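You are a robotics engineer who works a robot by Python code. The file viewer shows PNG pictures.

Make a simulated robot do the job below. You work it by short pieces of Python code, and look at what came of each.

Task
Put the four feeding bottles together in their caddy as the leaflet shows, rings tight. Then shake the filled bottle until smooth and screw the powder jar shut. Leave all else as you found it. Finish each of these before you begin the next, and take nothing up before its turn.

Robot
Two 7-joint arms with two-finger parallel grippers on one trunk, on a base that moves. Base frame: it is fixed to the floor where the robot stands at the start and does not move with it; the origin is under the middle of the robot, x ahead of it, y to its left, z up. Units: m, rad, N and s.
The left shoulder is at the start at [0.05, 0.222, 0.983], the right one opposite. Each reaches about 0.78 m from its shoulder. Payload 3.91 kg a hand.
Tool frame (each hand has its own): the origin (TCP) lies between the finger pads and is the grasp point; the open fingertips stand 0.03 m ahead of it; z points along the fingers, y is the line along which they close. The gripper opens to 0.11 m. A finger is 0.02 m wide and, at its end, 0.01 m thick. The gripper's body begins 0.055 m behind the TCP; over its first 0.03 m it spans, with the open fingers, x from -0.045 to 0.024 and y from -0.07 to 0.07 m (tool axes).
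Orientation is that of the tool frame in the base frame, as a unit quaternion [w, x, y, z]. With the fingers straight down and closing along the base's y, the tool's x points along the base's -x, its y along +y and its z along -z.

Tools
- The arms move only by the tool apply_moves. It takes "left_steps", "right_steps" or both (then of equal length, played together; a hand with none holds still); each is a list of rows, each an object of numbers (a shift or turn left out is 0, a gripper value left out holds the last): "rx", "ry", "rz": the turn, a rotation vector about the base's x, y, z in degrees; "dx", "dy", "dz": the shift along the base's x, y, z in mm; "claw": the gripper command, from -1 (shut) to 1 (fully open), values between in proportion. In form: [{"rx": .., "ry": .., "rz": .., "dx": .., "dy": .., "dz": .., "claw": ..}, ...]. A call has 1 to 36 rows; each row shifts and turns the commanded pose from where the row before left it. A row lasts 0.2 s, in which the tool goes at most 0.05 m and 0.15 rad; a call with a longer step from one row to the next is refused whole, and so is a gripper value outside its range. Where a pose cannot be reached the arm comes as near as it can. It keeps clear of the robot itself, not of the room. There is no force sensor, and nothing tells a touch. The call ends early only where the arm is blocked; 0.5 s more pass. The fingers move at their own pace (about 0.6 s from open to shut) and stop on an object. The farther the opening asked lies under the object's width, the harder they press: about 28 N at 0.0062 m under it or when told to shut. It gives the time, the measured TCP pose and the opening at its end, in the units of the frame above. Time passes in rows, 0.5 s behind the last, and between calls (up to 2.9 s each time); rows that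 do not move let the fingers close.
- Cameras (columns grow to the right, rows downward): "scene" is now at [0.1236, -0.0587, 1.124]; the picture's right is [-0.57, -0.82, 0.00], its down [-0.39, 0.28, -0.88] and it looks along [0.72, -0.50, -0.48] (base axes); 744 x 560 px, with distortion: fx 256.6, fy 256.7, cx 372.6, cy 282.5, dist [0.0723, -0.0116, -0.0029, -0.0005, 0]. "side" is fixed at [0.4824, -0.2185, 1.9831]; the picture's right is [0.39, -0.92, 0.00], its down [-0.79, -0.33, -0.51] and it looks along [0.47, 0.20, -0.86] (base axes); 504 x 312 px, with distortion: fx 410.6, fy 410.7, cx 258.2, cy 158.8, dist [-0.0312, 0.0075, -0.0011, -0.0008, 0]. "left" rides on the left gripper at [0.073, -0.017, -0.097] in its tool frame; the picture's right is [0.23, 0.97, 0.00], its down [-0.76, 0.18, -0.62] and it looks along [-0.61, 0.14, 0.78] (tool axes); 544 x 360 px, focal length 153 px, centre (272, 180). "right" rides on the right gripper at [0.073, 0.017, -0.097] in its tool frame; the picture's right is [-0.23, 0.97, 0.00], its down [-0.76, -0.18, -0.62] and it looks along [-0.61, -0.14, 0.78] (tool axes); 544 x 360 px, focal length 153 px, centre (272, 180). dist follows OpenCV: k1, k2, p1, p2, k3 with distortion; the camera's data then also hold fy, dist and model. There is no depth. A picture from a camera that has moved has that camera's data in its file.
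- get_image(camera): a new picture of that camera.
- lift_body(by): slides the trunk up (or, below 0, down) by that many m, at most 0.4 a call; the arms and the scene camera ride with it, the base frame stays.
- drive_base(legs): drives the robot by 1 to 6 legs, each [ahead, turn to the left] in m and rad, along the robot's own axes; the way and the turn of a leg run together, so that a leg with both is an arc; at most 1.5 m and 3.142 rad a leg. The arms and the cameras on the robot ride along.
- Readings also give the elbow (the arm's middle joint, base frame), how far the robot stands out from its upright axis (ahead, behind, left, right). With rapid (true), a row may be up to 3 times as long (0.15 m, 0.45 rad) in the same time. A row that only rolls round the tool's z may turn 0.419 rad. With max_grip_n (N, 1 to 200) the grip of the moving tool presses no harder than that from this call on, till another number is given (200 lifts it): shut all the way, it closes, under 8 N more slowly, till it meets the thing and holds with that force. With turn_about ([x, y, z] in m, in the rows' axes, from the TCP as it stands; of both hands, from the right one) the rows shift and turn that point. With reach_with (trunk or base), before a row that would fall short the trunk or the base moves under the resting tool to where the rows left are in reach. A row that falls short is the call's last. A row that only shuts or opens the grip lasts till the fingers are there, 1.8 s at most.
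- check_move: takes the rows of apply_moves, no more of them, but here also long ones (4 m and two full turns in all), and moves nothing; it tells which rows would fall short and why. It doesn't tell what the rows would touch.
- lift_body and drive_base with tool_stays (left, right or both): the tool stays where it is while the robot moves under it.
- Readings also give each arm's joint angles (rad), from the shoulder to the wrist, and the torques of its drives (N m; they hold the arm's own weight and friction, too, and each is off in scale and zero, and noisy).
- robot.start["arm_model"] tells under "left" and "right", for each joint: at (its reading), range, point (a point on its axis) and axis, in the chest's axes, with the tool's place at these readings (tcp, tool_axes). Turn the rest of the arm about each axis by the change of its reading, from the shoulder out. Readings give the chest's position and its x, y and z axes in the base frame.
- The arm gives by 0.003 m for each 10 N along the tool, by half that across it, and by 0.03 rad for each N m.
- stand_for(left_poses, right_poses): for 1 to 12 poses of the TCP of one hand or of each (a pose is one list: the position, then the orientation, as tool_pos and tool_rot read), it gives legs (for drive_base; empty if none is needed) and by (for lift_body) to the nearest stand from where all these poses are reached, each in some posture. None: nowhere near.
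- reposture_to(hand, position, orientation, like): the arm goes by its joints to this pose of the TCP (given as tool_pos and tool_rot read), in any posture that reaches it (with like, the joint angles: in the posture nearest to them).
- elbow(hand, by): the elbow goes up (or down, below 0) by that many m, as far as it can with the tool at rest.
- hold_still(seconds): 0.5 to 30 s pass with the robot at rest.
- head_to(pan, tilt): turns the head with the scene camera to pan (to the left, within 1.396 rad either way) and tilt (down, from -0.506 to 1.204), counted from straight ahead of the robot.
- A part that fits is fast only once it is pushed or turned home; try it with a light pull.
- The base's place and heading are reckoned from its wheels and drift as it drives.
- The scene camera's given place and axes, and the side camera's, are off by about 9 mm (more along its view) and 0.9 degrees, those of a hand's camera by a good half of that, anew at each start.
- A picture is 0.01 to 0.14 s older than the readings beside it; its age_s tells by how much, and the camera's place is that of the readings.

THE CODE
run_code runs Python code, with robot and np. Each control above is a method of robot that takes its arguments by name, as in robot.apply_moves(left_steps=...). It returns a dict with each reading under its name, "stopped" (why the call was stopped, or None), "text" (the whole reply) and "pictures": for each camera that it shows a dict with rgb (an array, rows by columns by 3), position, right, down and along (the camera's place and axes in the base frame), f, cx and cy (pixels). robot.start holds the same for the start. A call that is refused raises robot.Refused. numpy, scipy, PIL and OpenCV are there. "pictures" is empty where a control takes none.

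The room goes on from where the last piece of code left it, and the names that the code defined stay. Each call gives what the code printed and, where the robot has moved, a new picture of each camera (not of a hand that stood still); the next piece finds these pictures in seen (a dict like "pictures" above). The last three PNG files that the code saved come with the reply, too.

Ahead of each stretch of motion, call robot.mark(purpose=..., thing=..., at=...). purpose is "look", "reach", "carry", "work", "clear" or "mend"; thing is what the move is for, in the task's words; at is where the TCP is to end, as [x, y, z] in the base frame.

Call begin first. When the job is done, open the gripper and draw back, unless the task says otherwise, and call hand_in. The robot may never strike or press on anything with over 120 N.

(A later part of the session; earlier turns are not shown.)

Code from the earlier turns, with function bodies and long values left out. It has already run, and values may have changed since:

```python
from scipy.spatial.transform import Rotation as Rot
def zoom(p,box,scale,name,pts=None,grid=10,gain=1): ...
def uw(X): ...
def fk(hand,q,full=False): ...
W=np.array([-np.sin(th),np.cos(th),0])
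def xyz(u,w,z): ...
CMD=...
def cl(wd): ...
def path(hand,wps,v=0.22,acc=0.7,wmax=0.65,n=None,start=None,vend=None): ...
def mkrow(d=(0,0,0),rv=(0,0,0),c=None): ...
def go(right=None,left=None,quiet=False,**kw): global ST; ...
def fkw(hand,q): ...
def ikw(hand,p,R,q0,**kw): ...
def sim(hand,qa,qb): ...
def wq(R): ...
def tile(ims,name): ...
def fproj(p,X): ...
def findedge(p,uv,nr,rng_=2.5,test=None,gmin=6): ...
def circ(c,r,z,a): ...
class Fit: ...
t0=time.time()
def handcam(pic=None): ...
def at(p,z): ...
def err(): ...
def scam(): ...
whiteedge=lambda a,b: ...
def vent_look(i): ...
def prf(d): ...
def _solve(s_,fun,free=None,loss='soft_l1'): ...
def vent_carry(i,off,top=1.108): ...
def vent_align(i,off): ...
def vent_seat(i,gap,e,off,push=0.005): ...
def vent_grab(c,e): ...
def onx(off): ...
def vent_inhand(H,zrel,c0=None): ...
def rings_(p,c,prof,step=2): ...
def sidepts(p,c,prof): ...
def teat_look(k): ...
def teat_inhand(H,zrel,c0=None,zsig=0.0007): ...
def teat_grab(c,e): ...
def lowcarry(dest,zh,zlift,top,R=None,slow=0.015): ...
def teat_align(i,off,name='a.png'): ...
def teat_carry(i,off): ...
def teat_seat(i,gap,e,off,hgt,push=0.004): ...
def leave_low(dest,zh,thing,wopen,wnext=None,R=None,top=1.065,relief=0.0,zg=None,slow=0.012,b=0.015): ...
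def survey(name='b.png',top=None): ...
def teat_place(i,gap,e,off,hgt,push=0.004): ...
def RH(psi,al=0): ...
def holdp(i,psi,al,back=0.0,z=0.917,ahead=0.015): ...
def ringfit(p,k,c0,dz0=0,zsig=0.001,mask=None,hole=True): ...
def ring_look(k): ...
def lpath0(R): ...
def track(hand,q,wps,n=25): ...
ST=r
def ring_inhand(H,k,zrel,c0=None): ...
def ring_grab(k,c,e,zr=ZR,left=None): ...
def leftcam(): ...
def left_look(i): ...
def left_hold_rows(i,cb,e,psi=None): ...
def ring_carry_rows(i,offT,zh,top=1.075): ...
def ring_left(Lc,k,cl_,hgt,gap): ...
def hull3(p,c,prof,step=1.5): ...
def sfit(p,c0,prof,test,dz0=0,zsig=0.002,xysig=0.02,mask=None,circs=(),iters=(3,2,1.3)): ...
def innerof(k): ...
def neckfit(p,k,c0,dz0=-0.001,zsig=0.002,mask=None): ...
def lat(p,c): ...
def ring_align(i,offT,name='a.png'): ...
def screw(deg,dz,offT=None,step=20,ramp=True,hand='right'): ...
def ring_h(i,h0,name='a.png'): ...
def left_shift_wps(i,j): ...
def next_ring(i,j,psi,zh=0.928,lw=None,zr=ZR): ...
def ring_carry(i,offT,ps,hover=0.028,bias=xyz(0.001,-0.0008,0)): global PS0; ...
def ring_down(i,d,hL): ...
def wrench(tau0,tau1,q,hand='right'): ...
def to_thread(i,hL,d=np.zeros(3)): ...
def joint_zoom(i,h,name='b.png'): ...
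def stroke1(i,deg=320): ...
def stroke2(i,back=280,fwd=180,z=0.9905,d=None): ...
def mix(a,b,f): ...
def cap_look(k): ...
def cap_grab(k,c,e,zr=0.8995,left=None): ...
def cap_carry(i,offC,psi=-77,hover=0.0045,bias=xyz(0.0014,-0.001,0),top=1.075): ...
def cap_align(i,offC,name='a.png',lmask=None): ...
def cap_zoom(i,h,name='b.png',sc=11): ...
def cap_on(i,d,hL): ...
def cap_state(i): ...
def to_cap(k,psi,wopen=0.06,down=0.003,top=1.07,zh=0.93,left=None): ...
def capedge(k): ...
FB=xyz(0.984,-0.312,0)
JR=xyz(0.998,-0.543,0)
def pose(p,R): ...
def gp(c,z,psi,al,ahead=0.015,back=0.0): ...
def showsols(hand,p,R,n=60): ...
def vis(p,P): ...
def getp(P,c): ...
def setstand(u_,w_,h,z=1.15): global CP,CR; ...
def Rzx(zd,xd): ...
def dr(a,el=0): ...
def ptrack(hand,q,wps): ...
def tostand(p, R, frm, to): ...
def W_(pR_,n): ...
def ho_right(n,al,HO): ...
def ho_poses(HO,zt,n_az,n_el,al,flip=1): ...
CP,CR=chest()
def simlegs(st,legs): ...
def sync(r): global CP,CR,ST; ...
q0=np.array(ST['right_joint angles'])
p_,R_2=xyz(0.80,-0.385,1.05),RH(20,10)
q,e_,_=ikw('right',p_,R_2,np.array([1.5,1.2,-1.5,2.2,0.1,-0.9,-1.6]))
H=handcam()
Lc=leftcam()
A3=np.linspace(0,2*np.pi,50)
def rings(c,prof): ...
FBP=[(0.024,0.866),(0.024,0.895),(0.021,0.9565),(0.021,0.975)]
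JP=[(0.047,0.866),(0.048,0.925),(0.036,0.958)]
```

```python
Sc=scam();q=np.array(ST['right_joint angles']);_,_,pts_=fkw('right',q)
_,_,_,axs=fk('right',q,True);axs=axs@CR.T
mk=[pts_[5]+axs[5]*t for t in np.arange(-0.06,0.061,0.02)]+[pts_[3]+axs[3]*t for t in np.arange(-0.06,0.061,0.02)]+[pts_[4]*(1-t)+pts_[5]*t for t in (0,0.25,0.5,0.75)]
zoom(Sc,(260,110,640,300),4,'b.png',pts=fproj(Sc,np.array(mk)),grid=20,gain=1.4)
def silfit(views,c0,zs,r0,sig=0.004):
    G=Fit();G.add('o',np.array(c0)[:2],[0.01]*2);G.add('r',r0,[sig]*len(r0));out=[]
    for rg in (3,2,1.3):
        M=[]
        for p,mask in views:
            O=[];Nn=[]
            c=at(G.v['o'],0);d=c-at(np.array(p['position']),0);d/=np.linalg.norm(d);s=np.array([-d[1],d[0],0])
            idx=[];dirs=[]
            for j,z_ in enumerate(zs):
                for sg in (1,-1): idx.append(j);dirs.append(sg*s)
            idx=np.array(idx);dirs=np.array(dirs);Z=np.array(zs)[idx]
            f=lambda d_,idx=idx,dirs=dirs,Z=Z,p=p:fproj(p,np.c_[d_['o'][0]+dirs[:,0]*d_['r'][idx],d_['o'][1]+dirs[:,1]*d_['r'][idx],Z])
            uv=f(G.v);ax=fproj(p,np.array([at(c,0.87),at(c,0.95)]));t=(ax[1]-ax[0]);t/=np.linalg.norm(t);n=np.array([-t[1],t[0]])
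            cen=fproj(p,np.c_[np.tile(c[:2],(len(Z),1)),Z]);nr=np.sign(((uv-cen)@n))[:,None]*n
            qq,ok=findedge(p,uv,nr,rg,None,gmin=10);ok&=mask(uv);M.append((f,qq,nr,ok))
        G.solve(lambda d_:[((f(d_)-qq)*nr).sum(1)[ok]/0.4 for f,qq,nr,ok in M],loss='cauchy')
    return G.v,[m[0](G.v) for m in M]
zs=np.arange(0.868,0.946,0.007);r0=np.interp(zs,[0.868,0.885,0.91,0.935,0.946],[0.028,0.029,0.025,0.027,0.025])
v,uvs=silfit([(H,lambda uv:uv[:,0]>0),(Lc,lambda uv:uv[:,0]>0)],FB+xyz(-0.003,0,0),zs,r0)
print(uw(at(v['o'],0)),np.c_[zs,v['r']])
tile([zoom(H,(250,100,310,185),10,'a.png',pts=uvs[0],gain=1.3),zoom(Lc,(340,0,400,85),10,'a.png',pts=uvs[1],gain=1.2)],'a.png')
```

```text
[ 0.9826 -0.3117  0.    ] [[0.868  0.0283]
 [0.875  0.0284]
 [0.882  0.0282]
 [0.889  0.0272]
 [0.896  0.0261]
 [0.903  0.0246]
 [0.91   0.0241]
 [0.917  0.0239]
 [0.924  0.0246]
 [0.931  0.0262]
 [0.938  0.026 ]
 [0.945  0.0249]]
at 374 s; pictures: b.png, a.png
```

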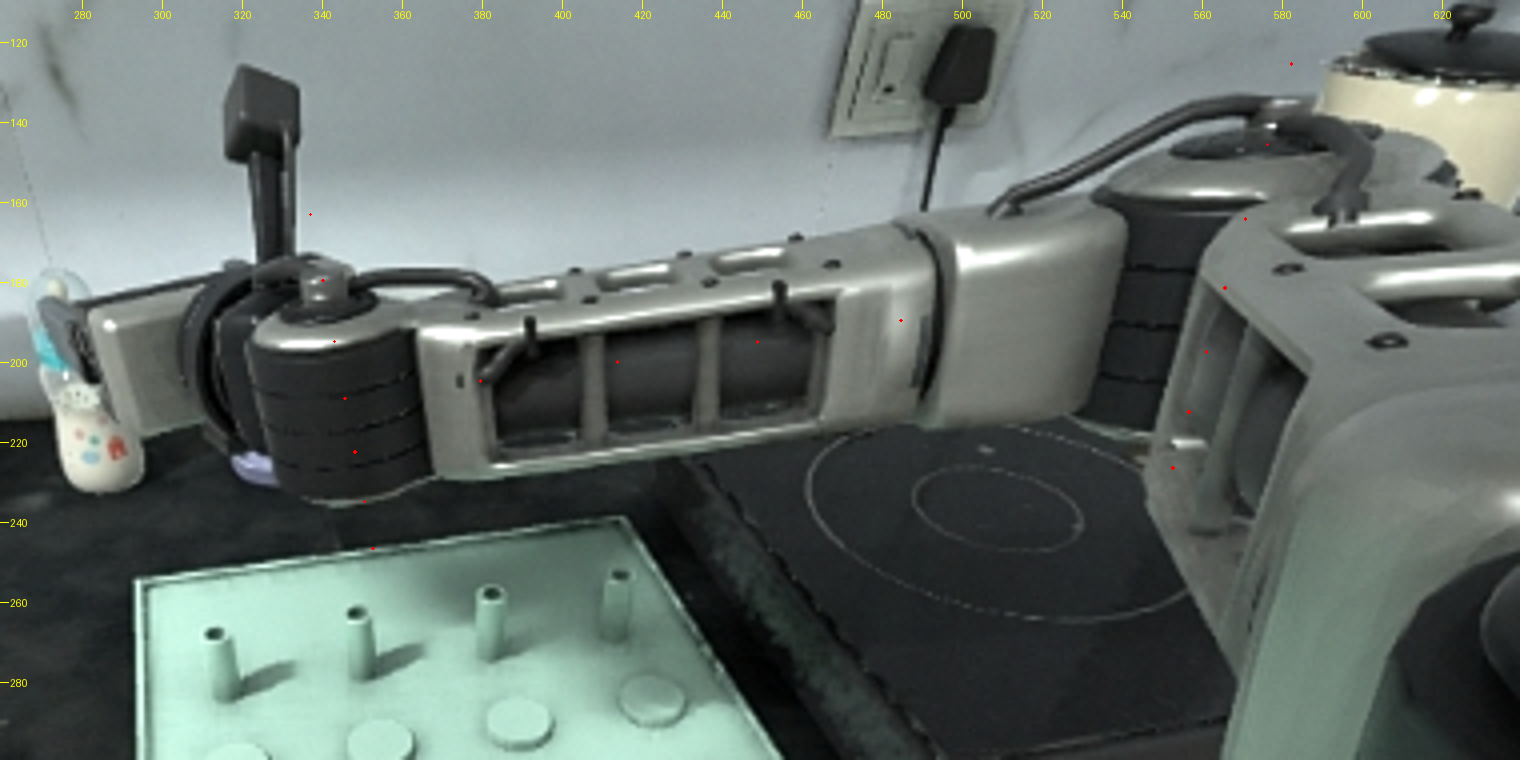

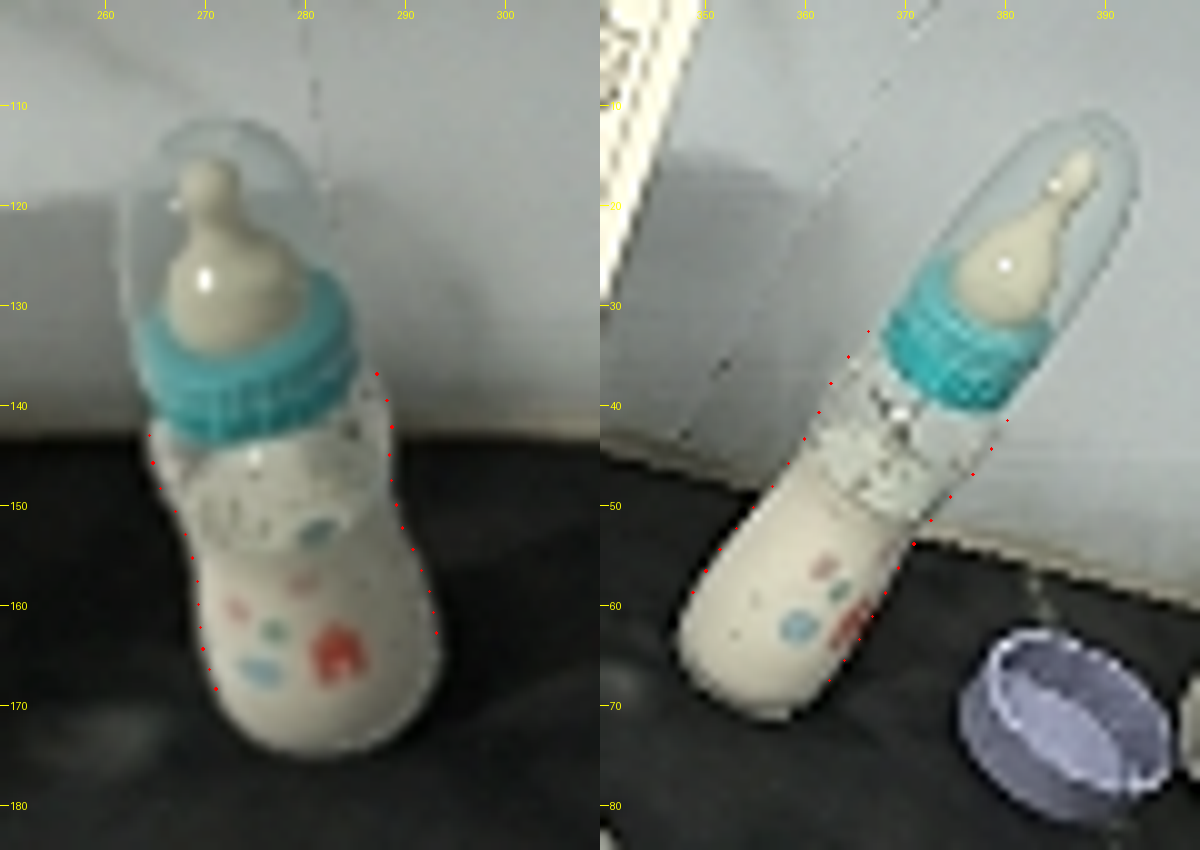

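```python
FB=at(v['o'],0);FBPROF=np.c_[v['r'],zs]
pg,Rg=gp(FB,0.913,20,12,ahead=0.012);pp=gp(FB,0.913,20,12,ahead=0.012,back=0.075)[0]
w=[dict(p=gp(FB,0.925,20,12,ahead=0.012,back=0.13)[0],R=Rg,b=0.04),dict(p=pp)]
ptrack('right',ST['right_joint angles'],w+[dict(p=pg)])
robot.mark(purpose='reach',thing='filled bottle',at=pg.tolist())
r=go(path('right',w,v=0.18));print(uw(np.array(r['right_elbow'])))
H=handcam();e=err();HB=H
v2,uvs=silfit([(H,lambda uv:uv[:,0]>0)],FB-e,zs-e[2],v['r'],sig=0.0005)
print('bottle',uw(at(v2['o'],0)),'err',uw(e),'map',uw(FB))
zoom(H,(200,0,480,220),4,'a.png',pts=uvs[0],gain=1.3,grid=20)
```

```text
[ 1.16  0.92 -1.55  1.63 -0.23 -0.87 -1.37] err 0.0 elbow [ 0.57 -0.68  1.08]
              [ 1.16  0.76 -1.54  1.31 -0.28 -0.71 -1.32] err 0.0 elbow [ 0.58 -0.63  1.07]
              [ 1.18  0.47 -1.5   0.71 -0.41 -0.4  -1.2 ] err 0.0002 elbow [ 0.58 -0.55  1.05]
right t 375.1 uwz [ 0.9013 -0.3401  0.932 ] err mm [-1.3  0.7  0.9] deg [ 0.09 -0.02 -0.14] width 0.0846 q [1.141, 0.763, -1.513, 1.309, -0.281, -0.712, -1.337] tau [14.45, 2.71, 6.11, 1.09, -0.45, -0.3, -0.07] chest z 1.1571
[ 0.5775 -0.6365  1.0642]
bottle [ 0.9841 -0.313   0.    ] err [-0.0009  0.0005  0.0008] map [ 0.9826 -0.3117  0.    ]
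at 375 s; pictures: scene, right, side, a.png
```

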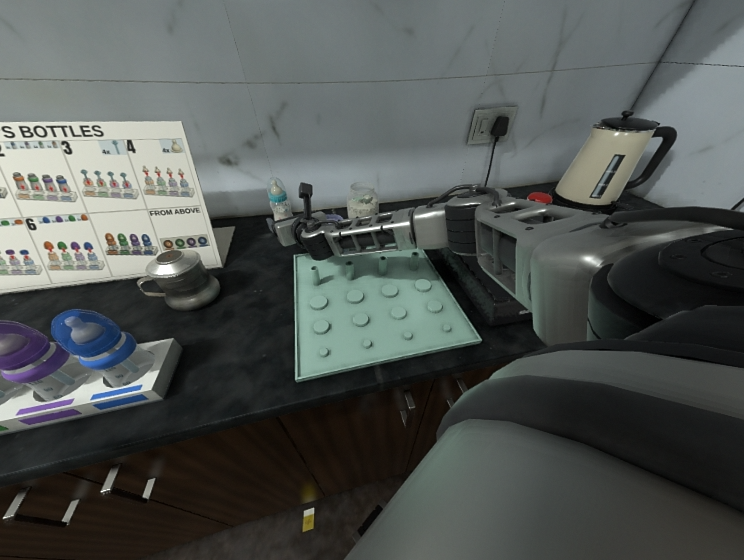

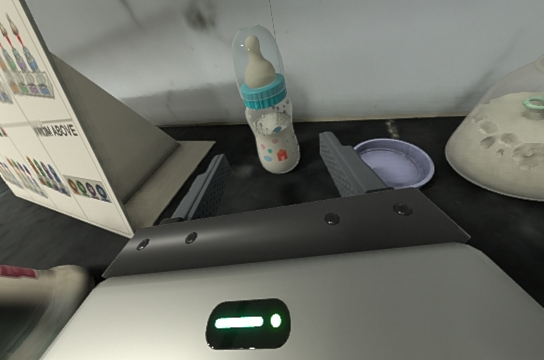

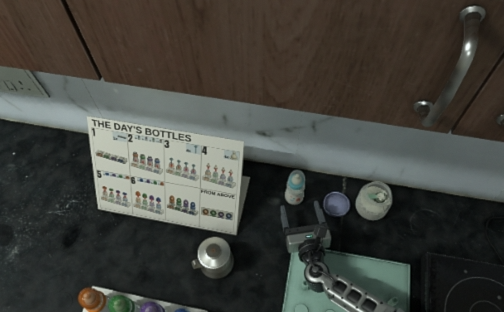

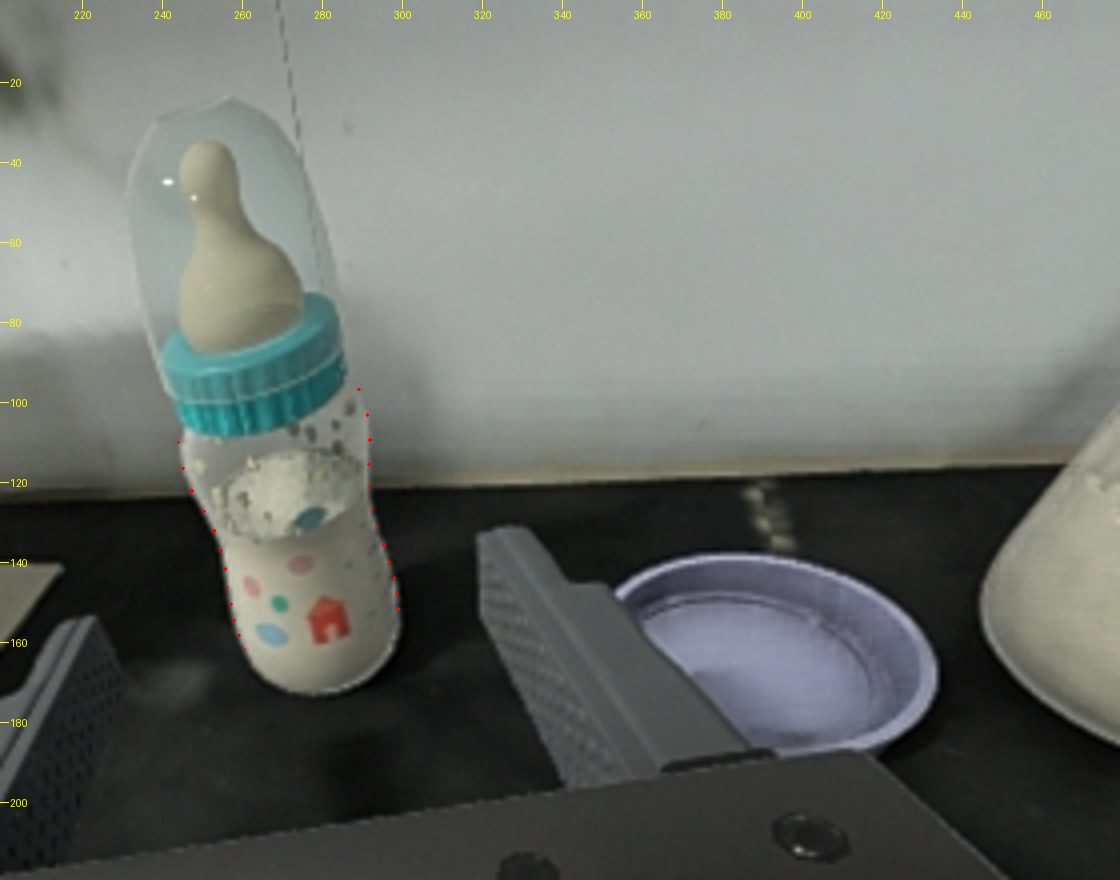

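```python
pg,Rg=gp(at(v2['o'],0)+0.3*at(e,0),0.9128,20,12,ahead=0.012)
r=go(path('right',[dict(p=pg,c=cl(0.066))],v=0.1)+[mkrow(c=cl(0.056)),mkrow(c=cl(0.05)),mkrow(c=-1),mkrow()])
PFB=CMD['right'][0].copy();tauB=r['right_joint torques']
H=handcam();HC=H;zoom(H,(180,0,380,220),4,'a.png',gain=1.3,grid=20)
```

```text
right t 377.9 uwz [ 0.9728 -0.3167  0.9143] err mm [-0.   0.2 -1. ] deg [ 0.18 -0.08 -0.05] width 0.0483 q [1.164, 0.463, -1.459, 0.686, -0.429, -0.389, -1.215] tau [16.68, 2.01, 3.69, 0.75, -0.29, -0.31, -0.04] chest z 1.1571
at 378 s; pictures: scene, right, side, a.png
```

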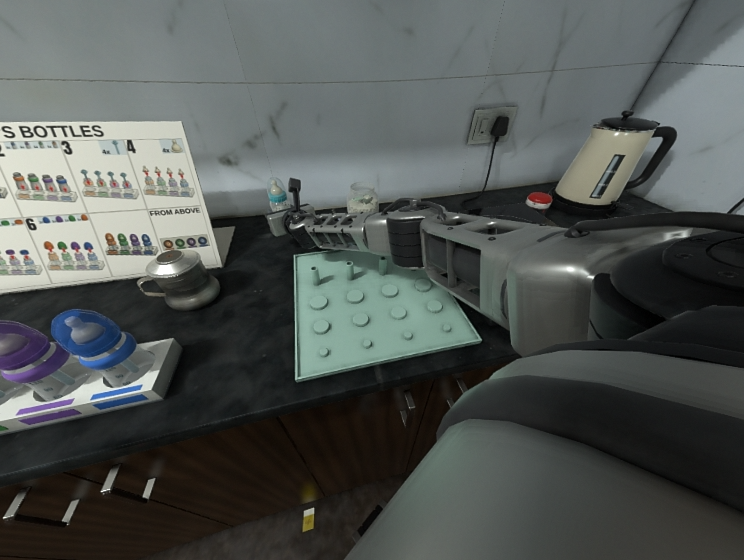

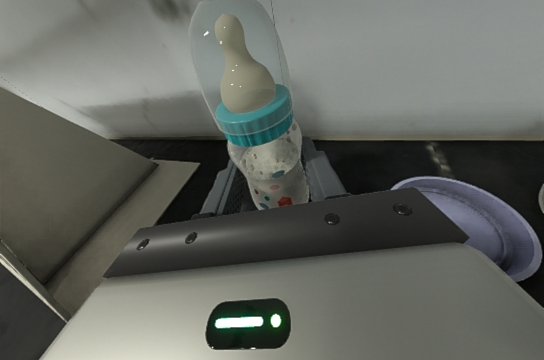

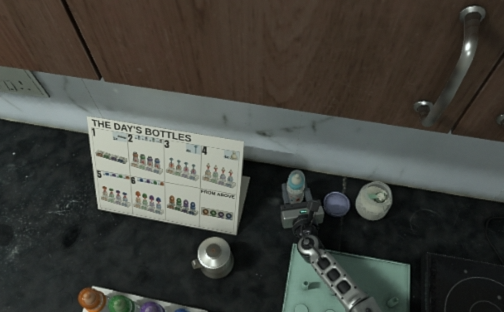

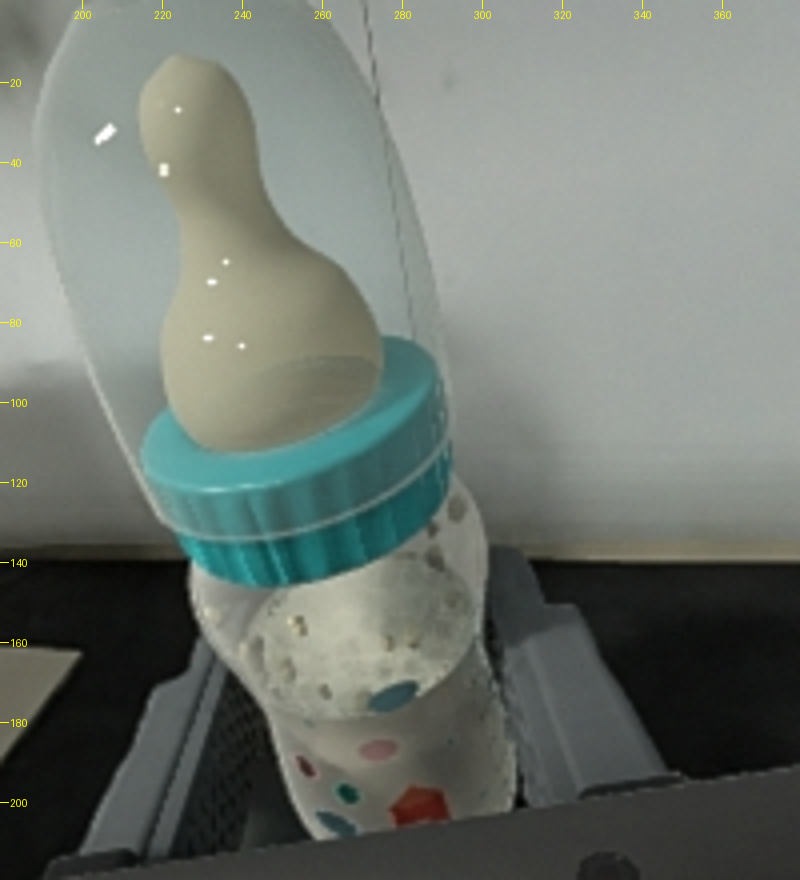

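```python
SH=xyz(0.83,-0.37,1.03)
robot.mark(purpose='carry',thing='filled bottle',at=SH.tolist())
r=go(path('right',[dict(p=at(PFB,0.99),b=0.05),dict(p=SH)],v=0.2))
def shake(n,A=0.13):
    rows=[]
    for _ in range(n): rows+=[mkrow((0,0,A)),mkrow(),mkrow((0,0,-A)),mkrow()]
    return rows
HD=handcam()
robot.mark(purpose='work',thing='filled bottle',at=SH.tolist())
r=go(shake(9),rapid=True);print(r['text'][-200:])
H=handcam();tile([zoom(HD,(200,80,330,215),5,'a.png',gain=1.3,grid=20),zoom(H,(200,80,330,215),5,'a.png',gain=1.3,grid=20)],'a.png')
```

```text
right t 379.8 uwz [ 0.8304 -0.3681  1.0313] err mm [0.4 1.9 1.3] deg [0.1  0.07 0.03] width 0.0483 q [1.351, 1.03, -1.581, 1.845, -0.019, -0.965, -1.52] tau [12.73, 2.32, 7.59, 0.5, -1.02, 0.06, 0.01] chest z 1.1556
right t 387.4 uwz [ 0.8334 -0.3688  1.0268] err mm [ 3.4  1.2 -3.2] deg [ 0.17 -0.01 -0.07] width 0.0489 q [1.372, 1.028, -1.607, 1.833, -0.021, -0.955, -1.503] tau [13.6, 1.36, 7.35, 0.44, -0.84, 0.01, -0.08] chest z 1.1544
ands out: [0.645, 0.293, 0.571, 0.53]
chest position: [0.2313, -0.3575, 1.1544]
chest axes: [[0.7626, 0.6469, -0.0004], [-0.6469, 0.7626, 0.0002], [0.0005, 0.0001, 1.0]]
head pan, tilt: [-0.721, 0.75]
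at 387 s; pictures: scene, right, side, a.png
```

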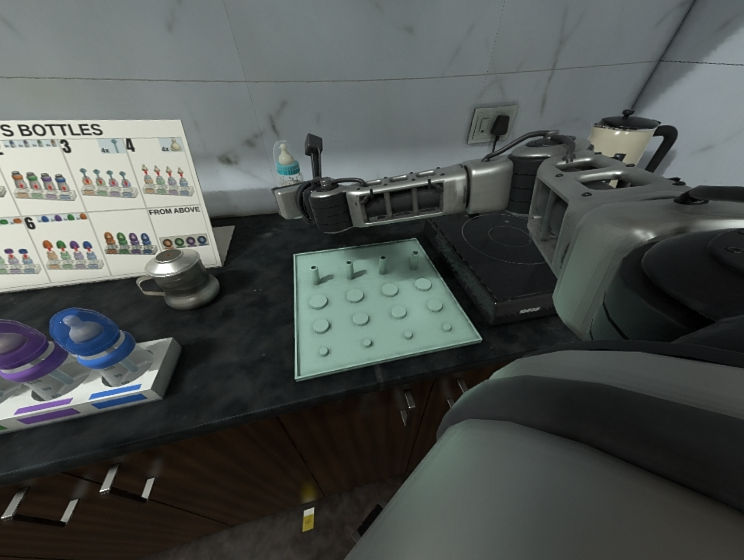

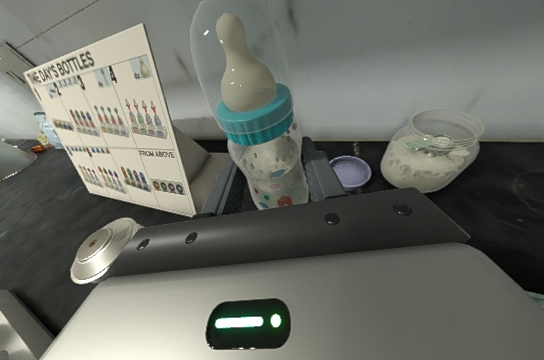

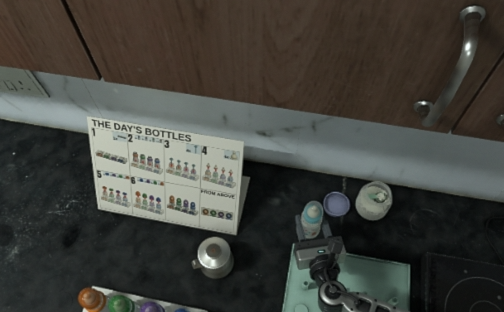

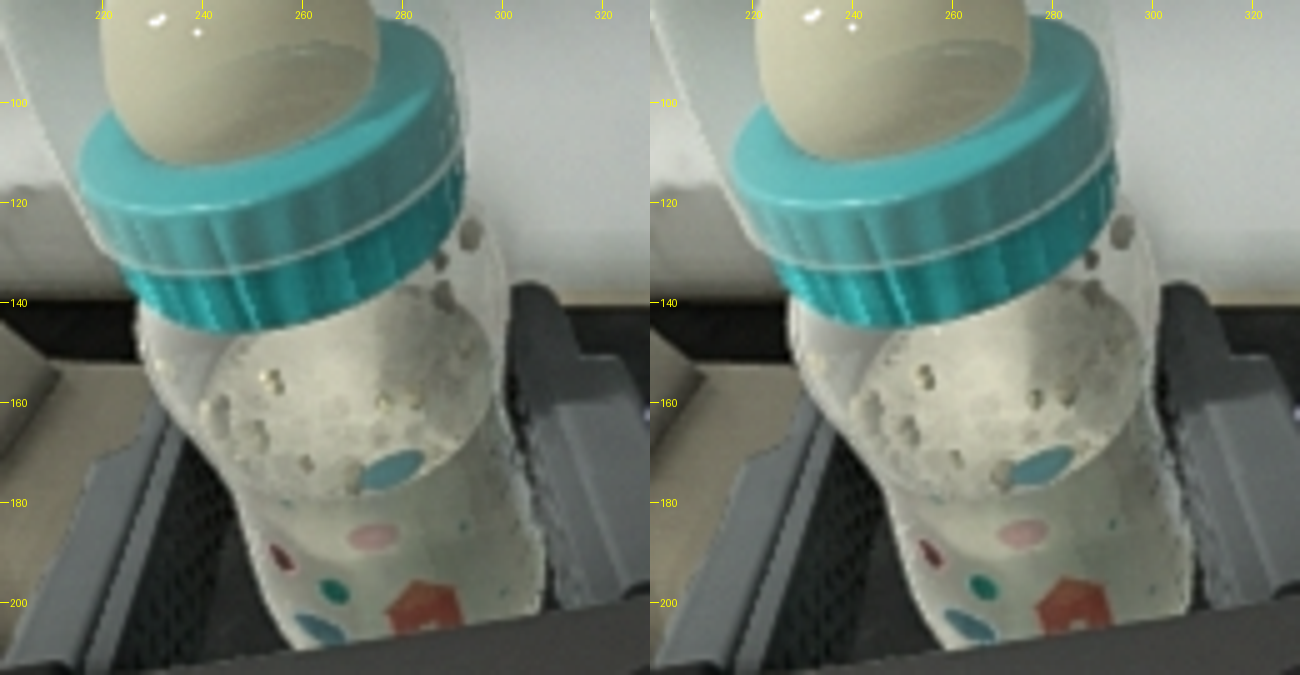

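```python
ax_=dr(20);sd=dr(-70)
def rollR(deg): return Rot.from_rotvec(ax_*np.radians(deg))*Rg
SC=xyz(0.80,-0.44,1.11);A_=0.148;RK=25.3
ptrack('right',ST['right_joint angles'],[dict(p=SC-sd*A_,R=rollR(90-RK)),dict(p=SC+sd*A_,R=rollR(90+RK)),dict(p=SC-sd*A_,R=rollR(90-RK))])
print(uw(rollR(90).apply(Rg.inv().apply([0,0,1]))))
def shake2(n):
    f=mkrow(sd*A_,ax_*np.radians(RK));b=mkrow(-sd*A_,-ax_*np.radians(RK));return [f,f,b,b]*n
pre=path('right',[dict(p=SC-sd*A_,R=rollR(90-RK))],v=0.3,wmax=1.4);print(len(pre))
rows=pre+shake2((36-len(pre))//4)
robot.mark(purpose='work',thing='filled bottle',at=(SC-sd*A_).tolist())
t0=ST['t'];r=go(rows,rapid=True);print(len(rows),r['t']-t0)
H=handcam();tile([zoom(HD,(200,80,330,215),5,'a.png',gain=1.3,grid=20),zoom(H,(200,80,330,215),5,'a.png',gain=1.3,grid=20)],'a.png')
```

```text
[ 1.22  0.95 -1.26  2.09 -0.   -1.07 -0.61] err 0.0001 elbow [ 0.57 -0.69  1.1 ]
              [ 0.82  1.64 -1.08  1.77 -1.28 -0.36  1.72] err 0.0 elbow [ 0.45 -0.83  1.17]
              [ 1.2   0.95 -1.24  2.09 -0.   -1.07 -0.63] err 0.0 elbow [ 0.57 -0.68  1.09]
[ 0.342  -0.9397 -0.    ]
7
Traceback (most recent call last):
  File "code182", line 11, in <module>
    t0=ST['t'];r=go(rows,rapid=True);print(len(rows),r['t']-t0)
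                 ~~^^^^^^^^^^^^^^^^^
  File "code23", line 61, in go
    r=robot.apply_moves(**a,**kw);ST=r
Refused: row 34 steps farther than a row can; nothing moved
at 387 s; pictures: scene, side
```

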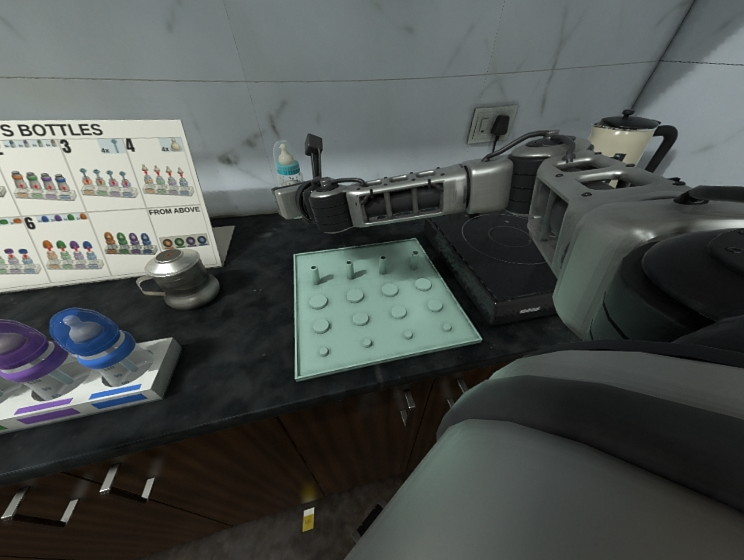

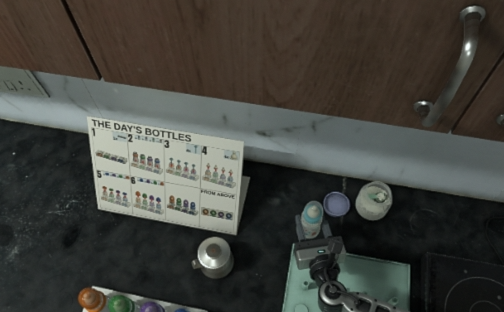

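```python
def stroke_poses(SC,psi,al,A,RK,yw,roll0=90):
    out=[]
    for s in (-1,0,1):
        a=dr(psi-yw*s);R=Rot.from_rotvec(a*np.radians(roll0+RK*s))*RH(psi-yw*s,al)
        out.append((SC+dr(psi0-90)*A*s,R))
    return out
for psi,psi0,SC in ((5,18,xyz(0.80,-0.42,1.10)),(0,15,xyz(0.78,-0.43,1.10)),(10,20,xyz(0.78,-0.40,1.10))):
    ps3=stroke_poses(SC,psi,12,0.14,22,8)
    print(psi,[round(float((ps3[j+1][1]*ps3[j][1].inv()).magnitude()),3) for j in (0,1)])
    ptrack('right',ST['right_joint angles'],[dict(p=p,R=R) for p,R in ps3])
```

```text
5 [0.408, 0.408]
              [ 1.18  0.83 -1.25  2.01 -0.09 -1.23 -0.55] err 0.0001 elbow [ 0.58 -0.65  1.08]
              [ 0.99  1.19 -1.1   2.08 -0.2  -1.04 -0.04] err 0.0001 elbow [ 0.53 -0.75  1.09]
              [ 0.82  1.47 -1.03  1.97 -0.38 -0.88  0.65] err 0.0001 elbow [ 0.48 -0.81  1.13]
0 [0.408, 0.408]
              [ 1.18  0.8  -1.26  2.06 -0.12 -1.38 -0.54] err 0.0001 elbow [ 0.58 -0.64  1.08]
              [ 0.99  1.19 -1.12  2.17 -0.21 -1.21 -0.04] err 0.0001 elbow [ 0.53 -0.75  1.09]
              [ 0.84  1.53 -1.08  2.09 -0.35 -1.04  0.65] err 0.0001 elbow [ 0.47 -0.81  1.14]
10 [0.408, 0.408]
              [ 1.17  0.81 -1.26  2.06 -0.09 -1.2  -0.56] err 0.0001 elbow [ 0.58 -0.65  1.08]
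              [ 0.97  1.19 -1.09  2.13 -0.2  -1.   -0.05] err 0.0001 elbow [ 0.53 -0.75  1.09]
              [ 0.8   1.48 -1.01  2.02 -0.41 -0.84  0.67] err 0.0001 elbow [ 0.48 -0.81  1.14]
at 387 s; pictures: none, as the robot has not moved
```

```python
psi0=18;SC=xyz(0.80,-0.42,1.10);ps3=stroke_poses(SC,5,12,0.14,22,8)
def step(a,b): return mkrow(b[0]-a[0],(b[1]*a[1].inv()).as_rotvec())
def shake2(n): return [step(ps3[0],ps3[1]),step(ps3[1],ps3[2]),step(ps3[2],ps3[1]),step(ps3[1],ps3[0])]*n
pre=path('right',[dict(p=ps3[0][0],R=ps3[0][1])],v=0.3,wmax=1.3);print(len(pre))
rows=pre+shake2((36-len(pre))//4)
robot.mark(purpose='work',thing='filled bottle',at=ps3[0][0].tolist())
t0=ST['t'];r=go(rows,rapid=True);print(len(rows),r['t']-t0)
H=handcam();tile([zoom(HD,(200,80,330,215),5,'a.png',gain=1.3,grid=20),zoom(H,(200,80,330,215),5,'a.png',gain=1.3,grid=20)],'a.png')
```

```text
7
Traceback (most recent call last):
  File "code184", line 7, in <module>
    t0=ST['t'];r=go(rows,rapid=True);print(len(rows),r['t']-t0)
                 ~~^^^^^^^^^^^^^^^^^
  File "code23", line 61, in go
    r=robot.apply_moves(**a,**kw);ST=r
Refused: row 35 steps farther than a row can; nothing moved
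at 387 s; pictures: scene, side
```

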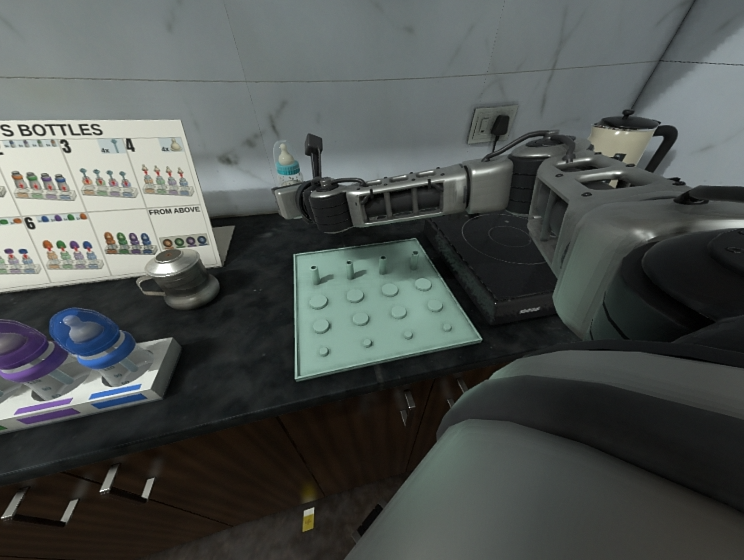

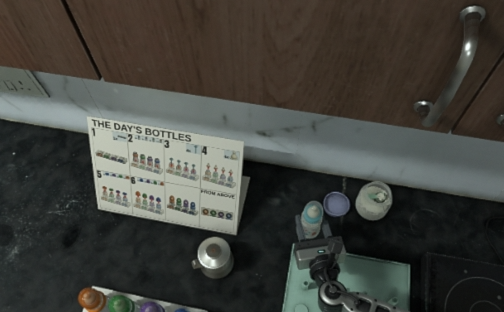

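```python
rows=pre+shake2(6)
robot.mark(purpose='work',thing='filled bottle',at=ps3[0][0].tolist())
t0=ST['t'];r=go(rows,rapid=True);print(len(rows),r['t']-t0)
H=handcam();tile([zoom(HD,(200,80,330,215),5,'a.png',gain=1.3,grid=20),zoom(H,(200,80,330,215),5,'a.png',gain=1.3,grid=20)],'a.png')
```

```text
right t 395.7 uwz [ 0.7489 -0.2825  1.0967] err mm [-7.9  4.4 -3.3] deg [0.08 0.04 0.23] width 0.0484 q [1.133, 0.796, -1.203, 2.021, -0.113, -1.241, -0.581] tau [12.74, 2.13, 7.18, 2.0, -1.11, 0.43, 0.0] chest z 1.1559
31 8.300000000000011
at 396 s; pictures: scene, right, side, a.png
```

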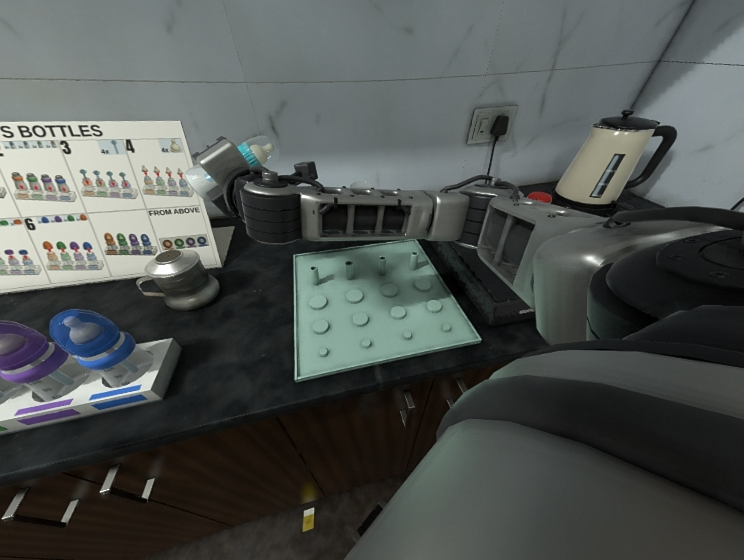

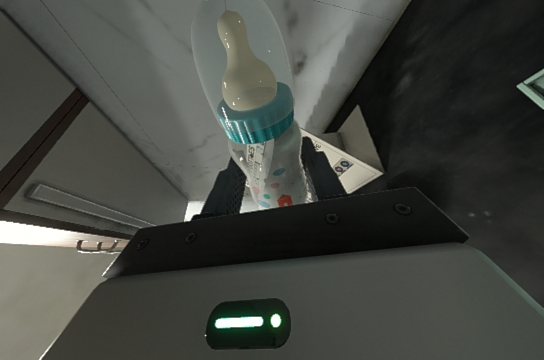

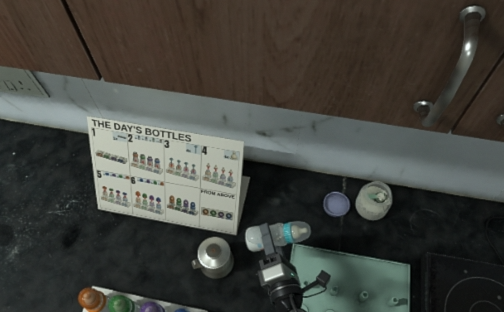

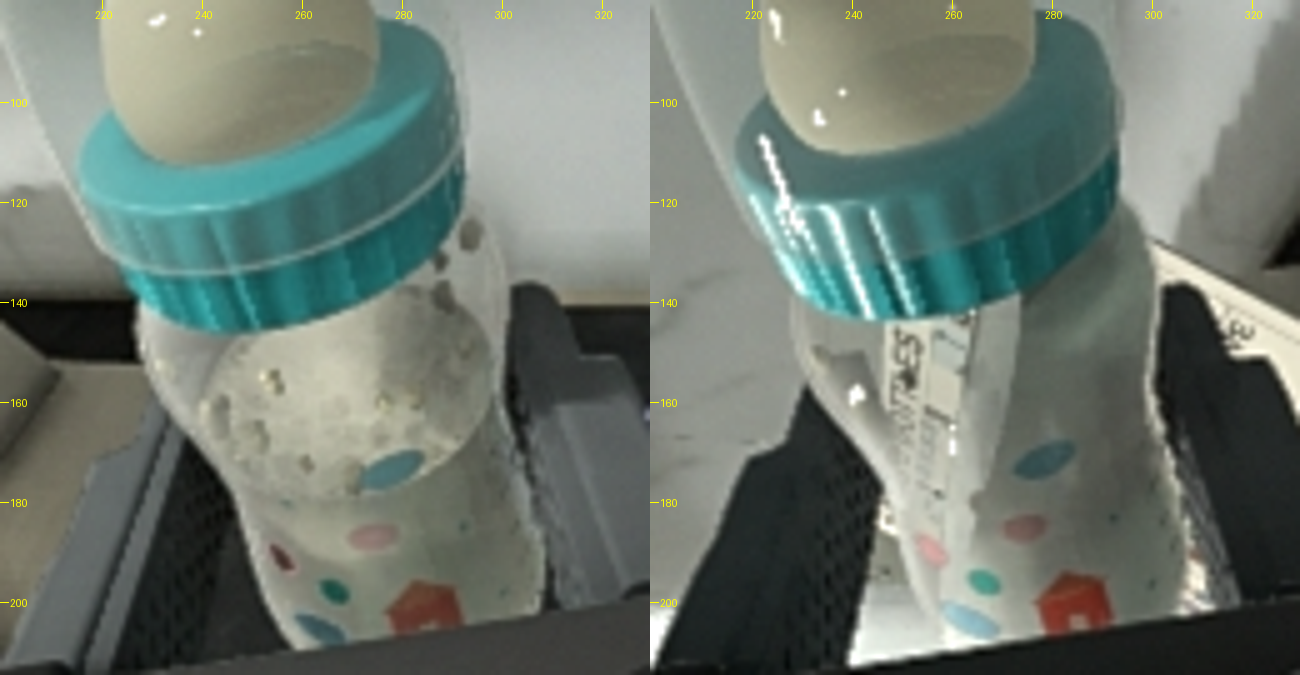

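```python
ims=[robot.get_image(camera='right')['pictures']['right'] for _ in range(4)]
av=dict(ims[0]);av['rgb']=np.mean([i['rgb'].astype(float) for i in ims],0).astype(np.uint8)
Sc=scam();Lc=leftcam()
tile([zoom(av,(220,115,315,212),9,'a.png',gain=1.7,grid=10),zoom(Sc,(180,125,280,210),8,'a.png',gain=1.0)],'a.png')
zoom(Lc,(0,0,544,360),2,'b.png',grid=50)
```

```text
at 396 s; pictures: a.png, b.png
```

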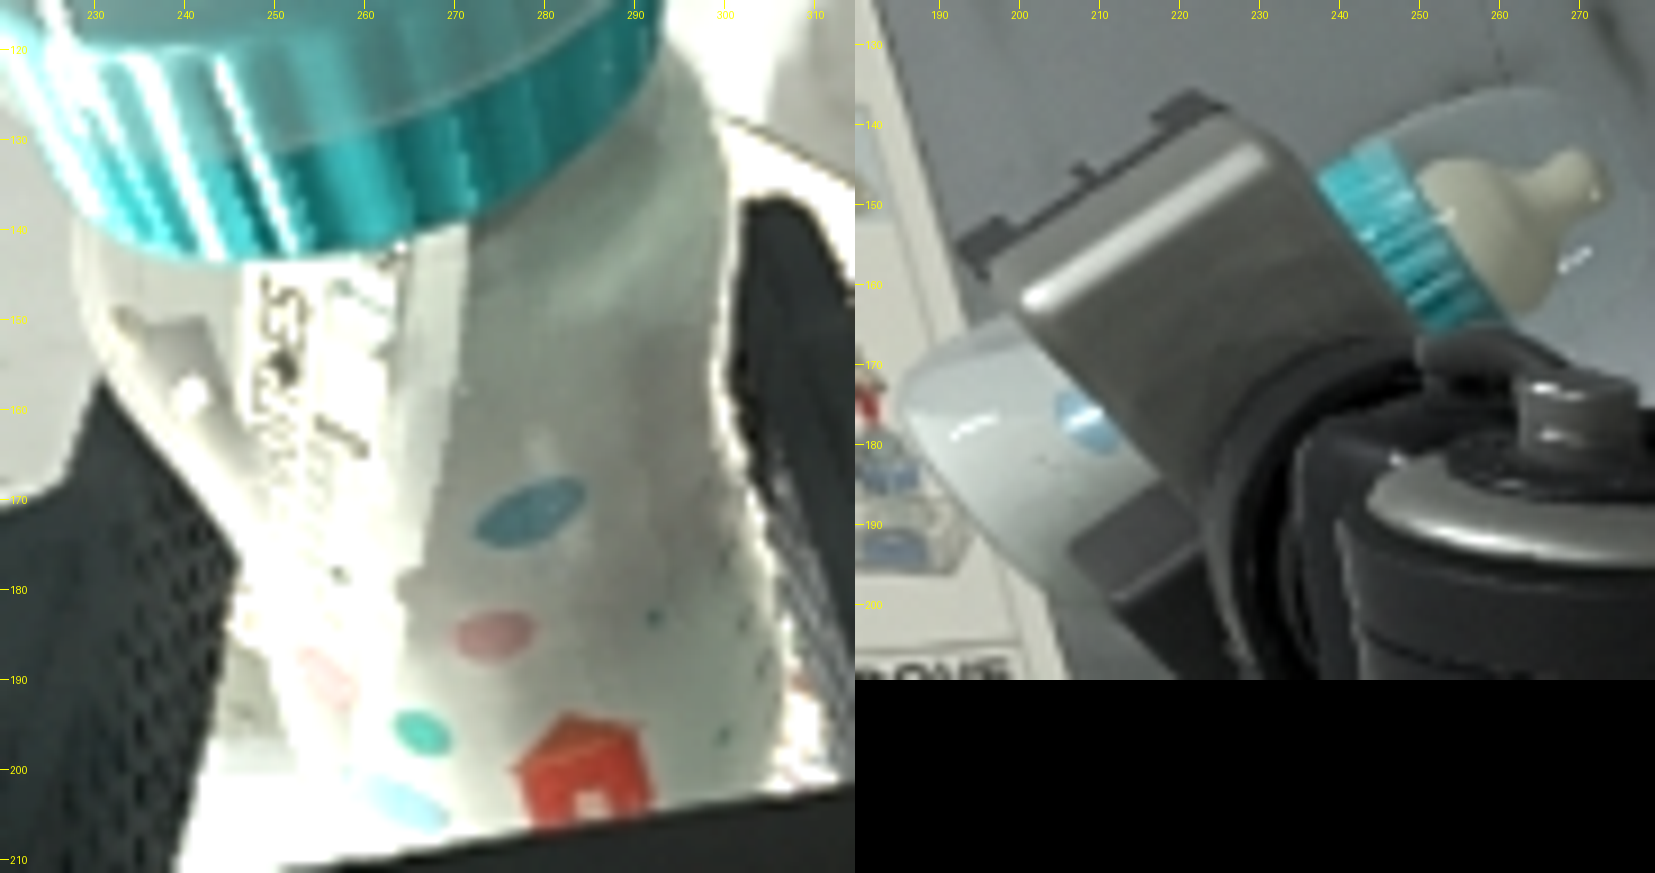

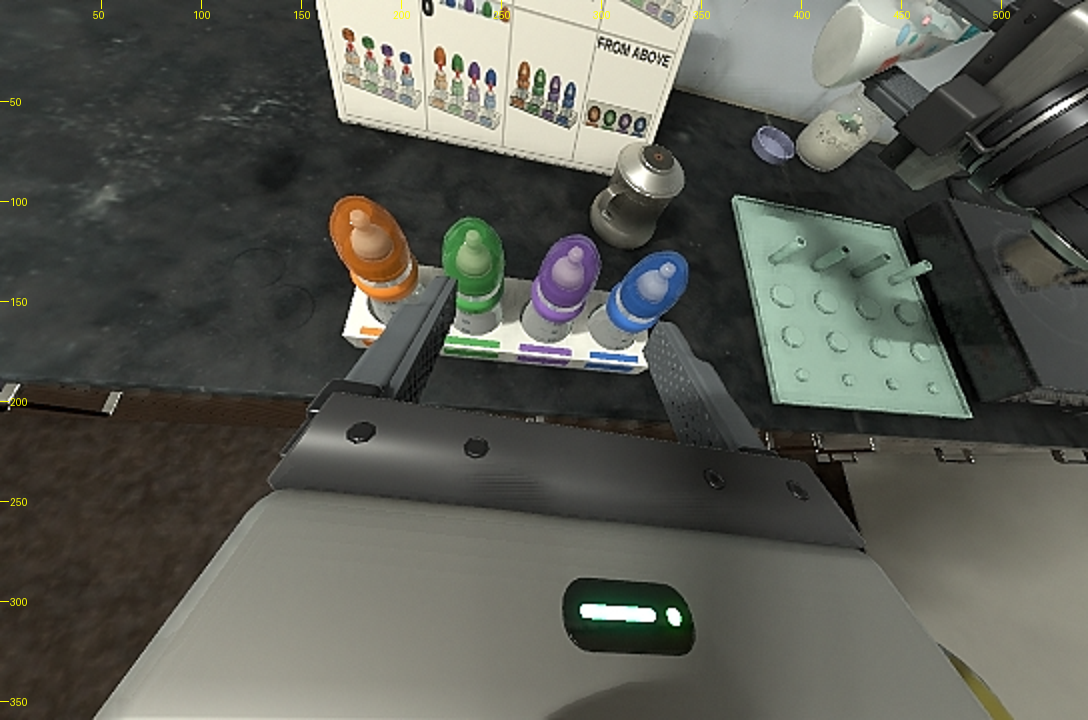

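```python
def avg(n=4):
    ims=[robot.get_image(camera='right')['pictures']['right'] for _ in range(n)]
    a=dict(ims[0]);a['rgb']=np.mean([i['rgb'].astype(float) for i in ims],0).astype(np.uint8);return a
av1=av
t0=ST['t'];r=go(shake2(7),rapid=True);print(r['t']-t0)
av2=avg();tile([zoom(av1,(220,115,315,212),8,'a.png',gain=1.25,grid=10),zoom(av2,(220,115,315,212),8,'a.png',gain=1.25,grid=10)],'a.png')
```

```text
right t 404.2 uwz [ 0.7549 -0.2861  1.1024] err mm [-1.9  0.8  2.4] deg [ 0.13 -0.02  0.2 ] width 0.0488 q [1.058, 0.785, -1.098, 2.016, -0.115, -1.216, -0.653] tau [12.78, 1.94, 6.91, 2.47, -0.95, 0.51, 0.0] chest z 1.1576
8.5
at 404 s; pictures: scene, right, side, a.png
```

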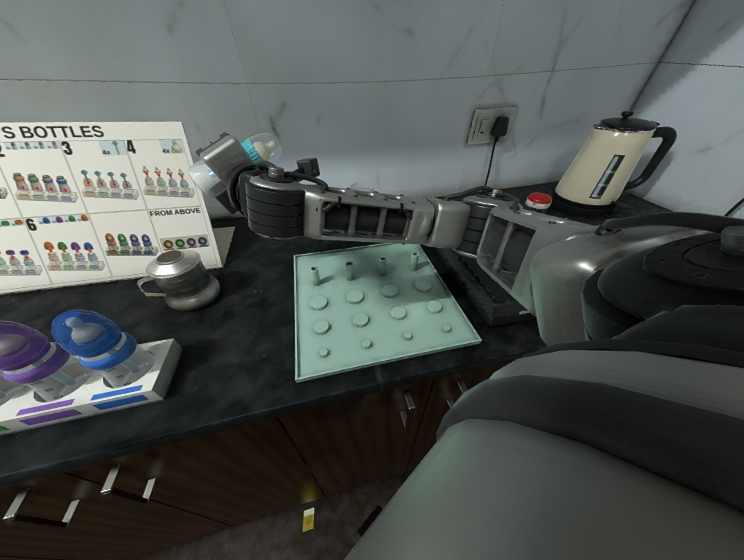

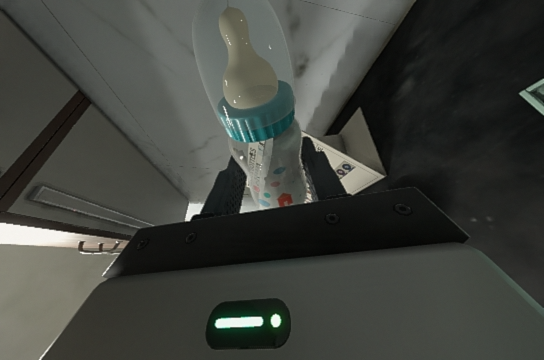

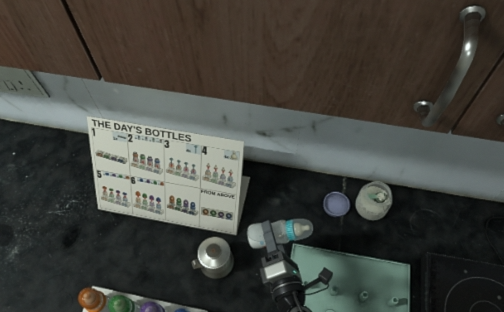

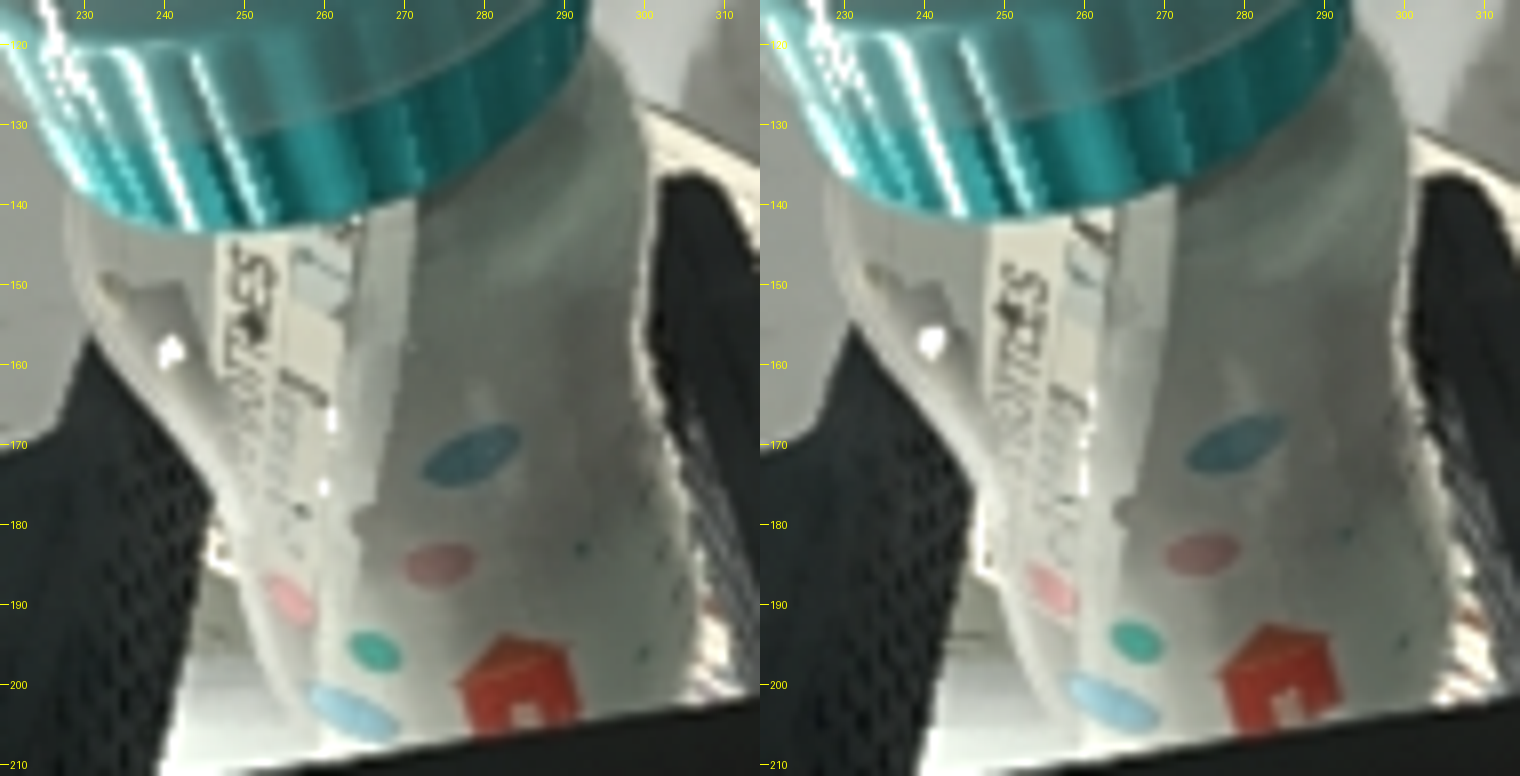

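```python
SH2=xyz(0.85,-0.37,1.0)
robot.mark(purpose='work',thing='filled bottle',at=SH2.tolist())
r=go(path('right',[dict(p=SH2,R=RH(20,12))],v=0.2,wmax=0.7))
av3=avg();tile([zoom(HD,(220,115,315,212),8,'a.png',gain=1.25,grid=10),zoom(av3,(220,115,315,212),8,'a.png',gain=1.25,grid=10)],'a.png')
```

```text
right t 406.8 uwz [ 0.8494 -0.3709  1.0006] err mm [-0.6 -0.9  0.6] deg [ 0.01 -0.02 -0.06] width 0.0488 q [1.201, 0.997, -1.468, 1.731, -0.103, -0.881, -1.517] tau [12.77, 2.37, 7.53, 1.01, -0.93, 0.06, 0.0] chest z 1.1571
at 407 s; pictures: scene, right, side, a.png
```

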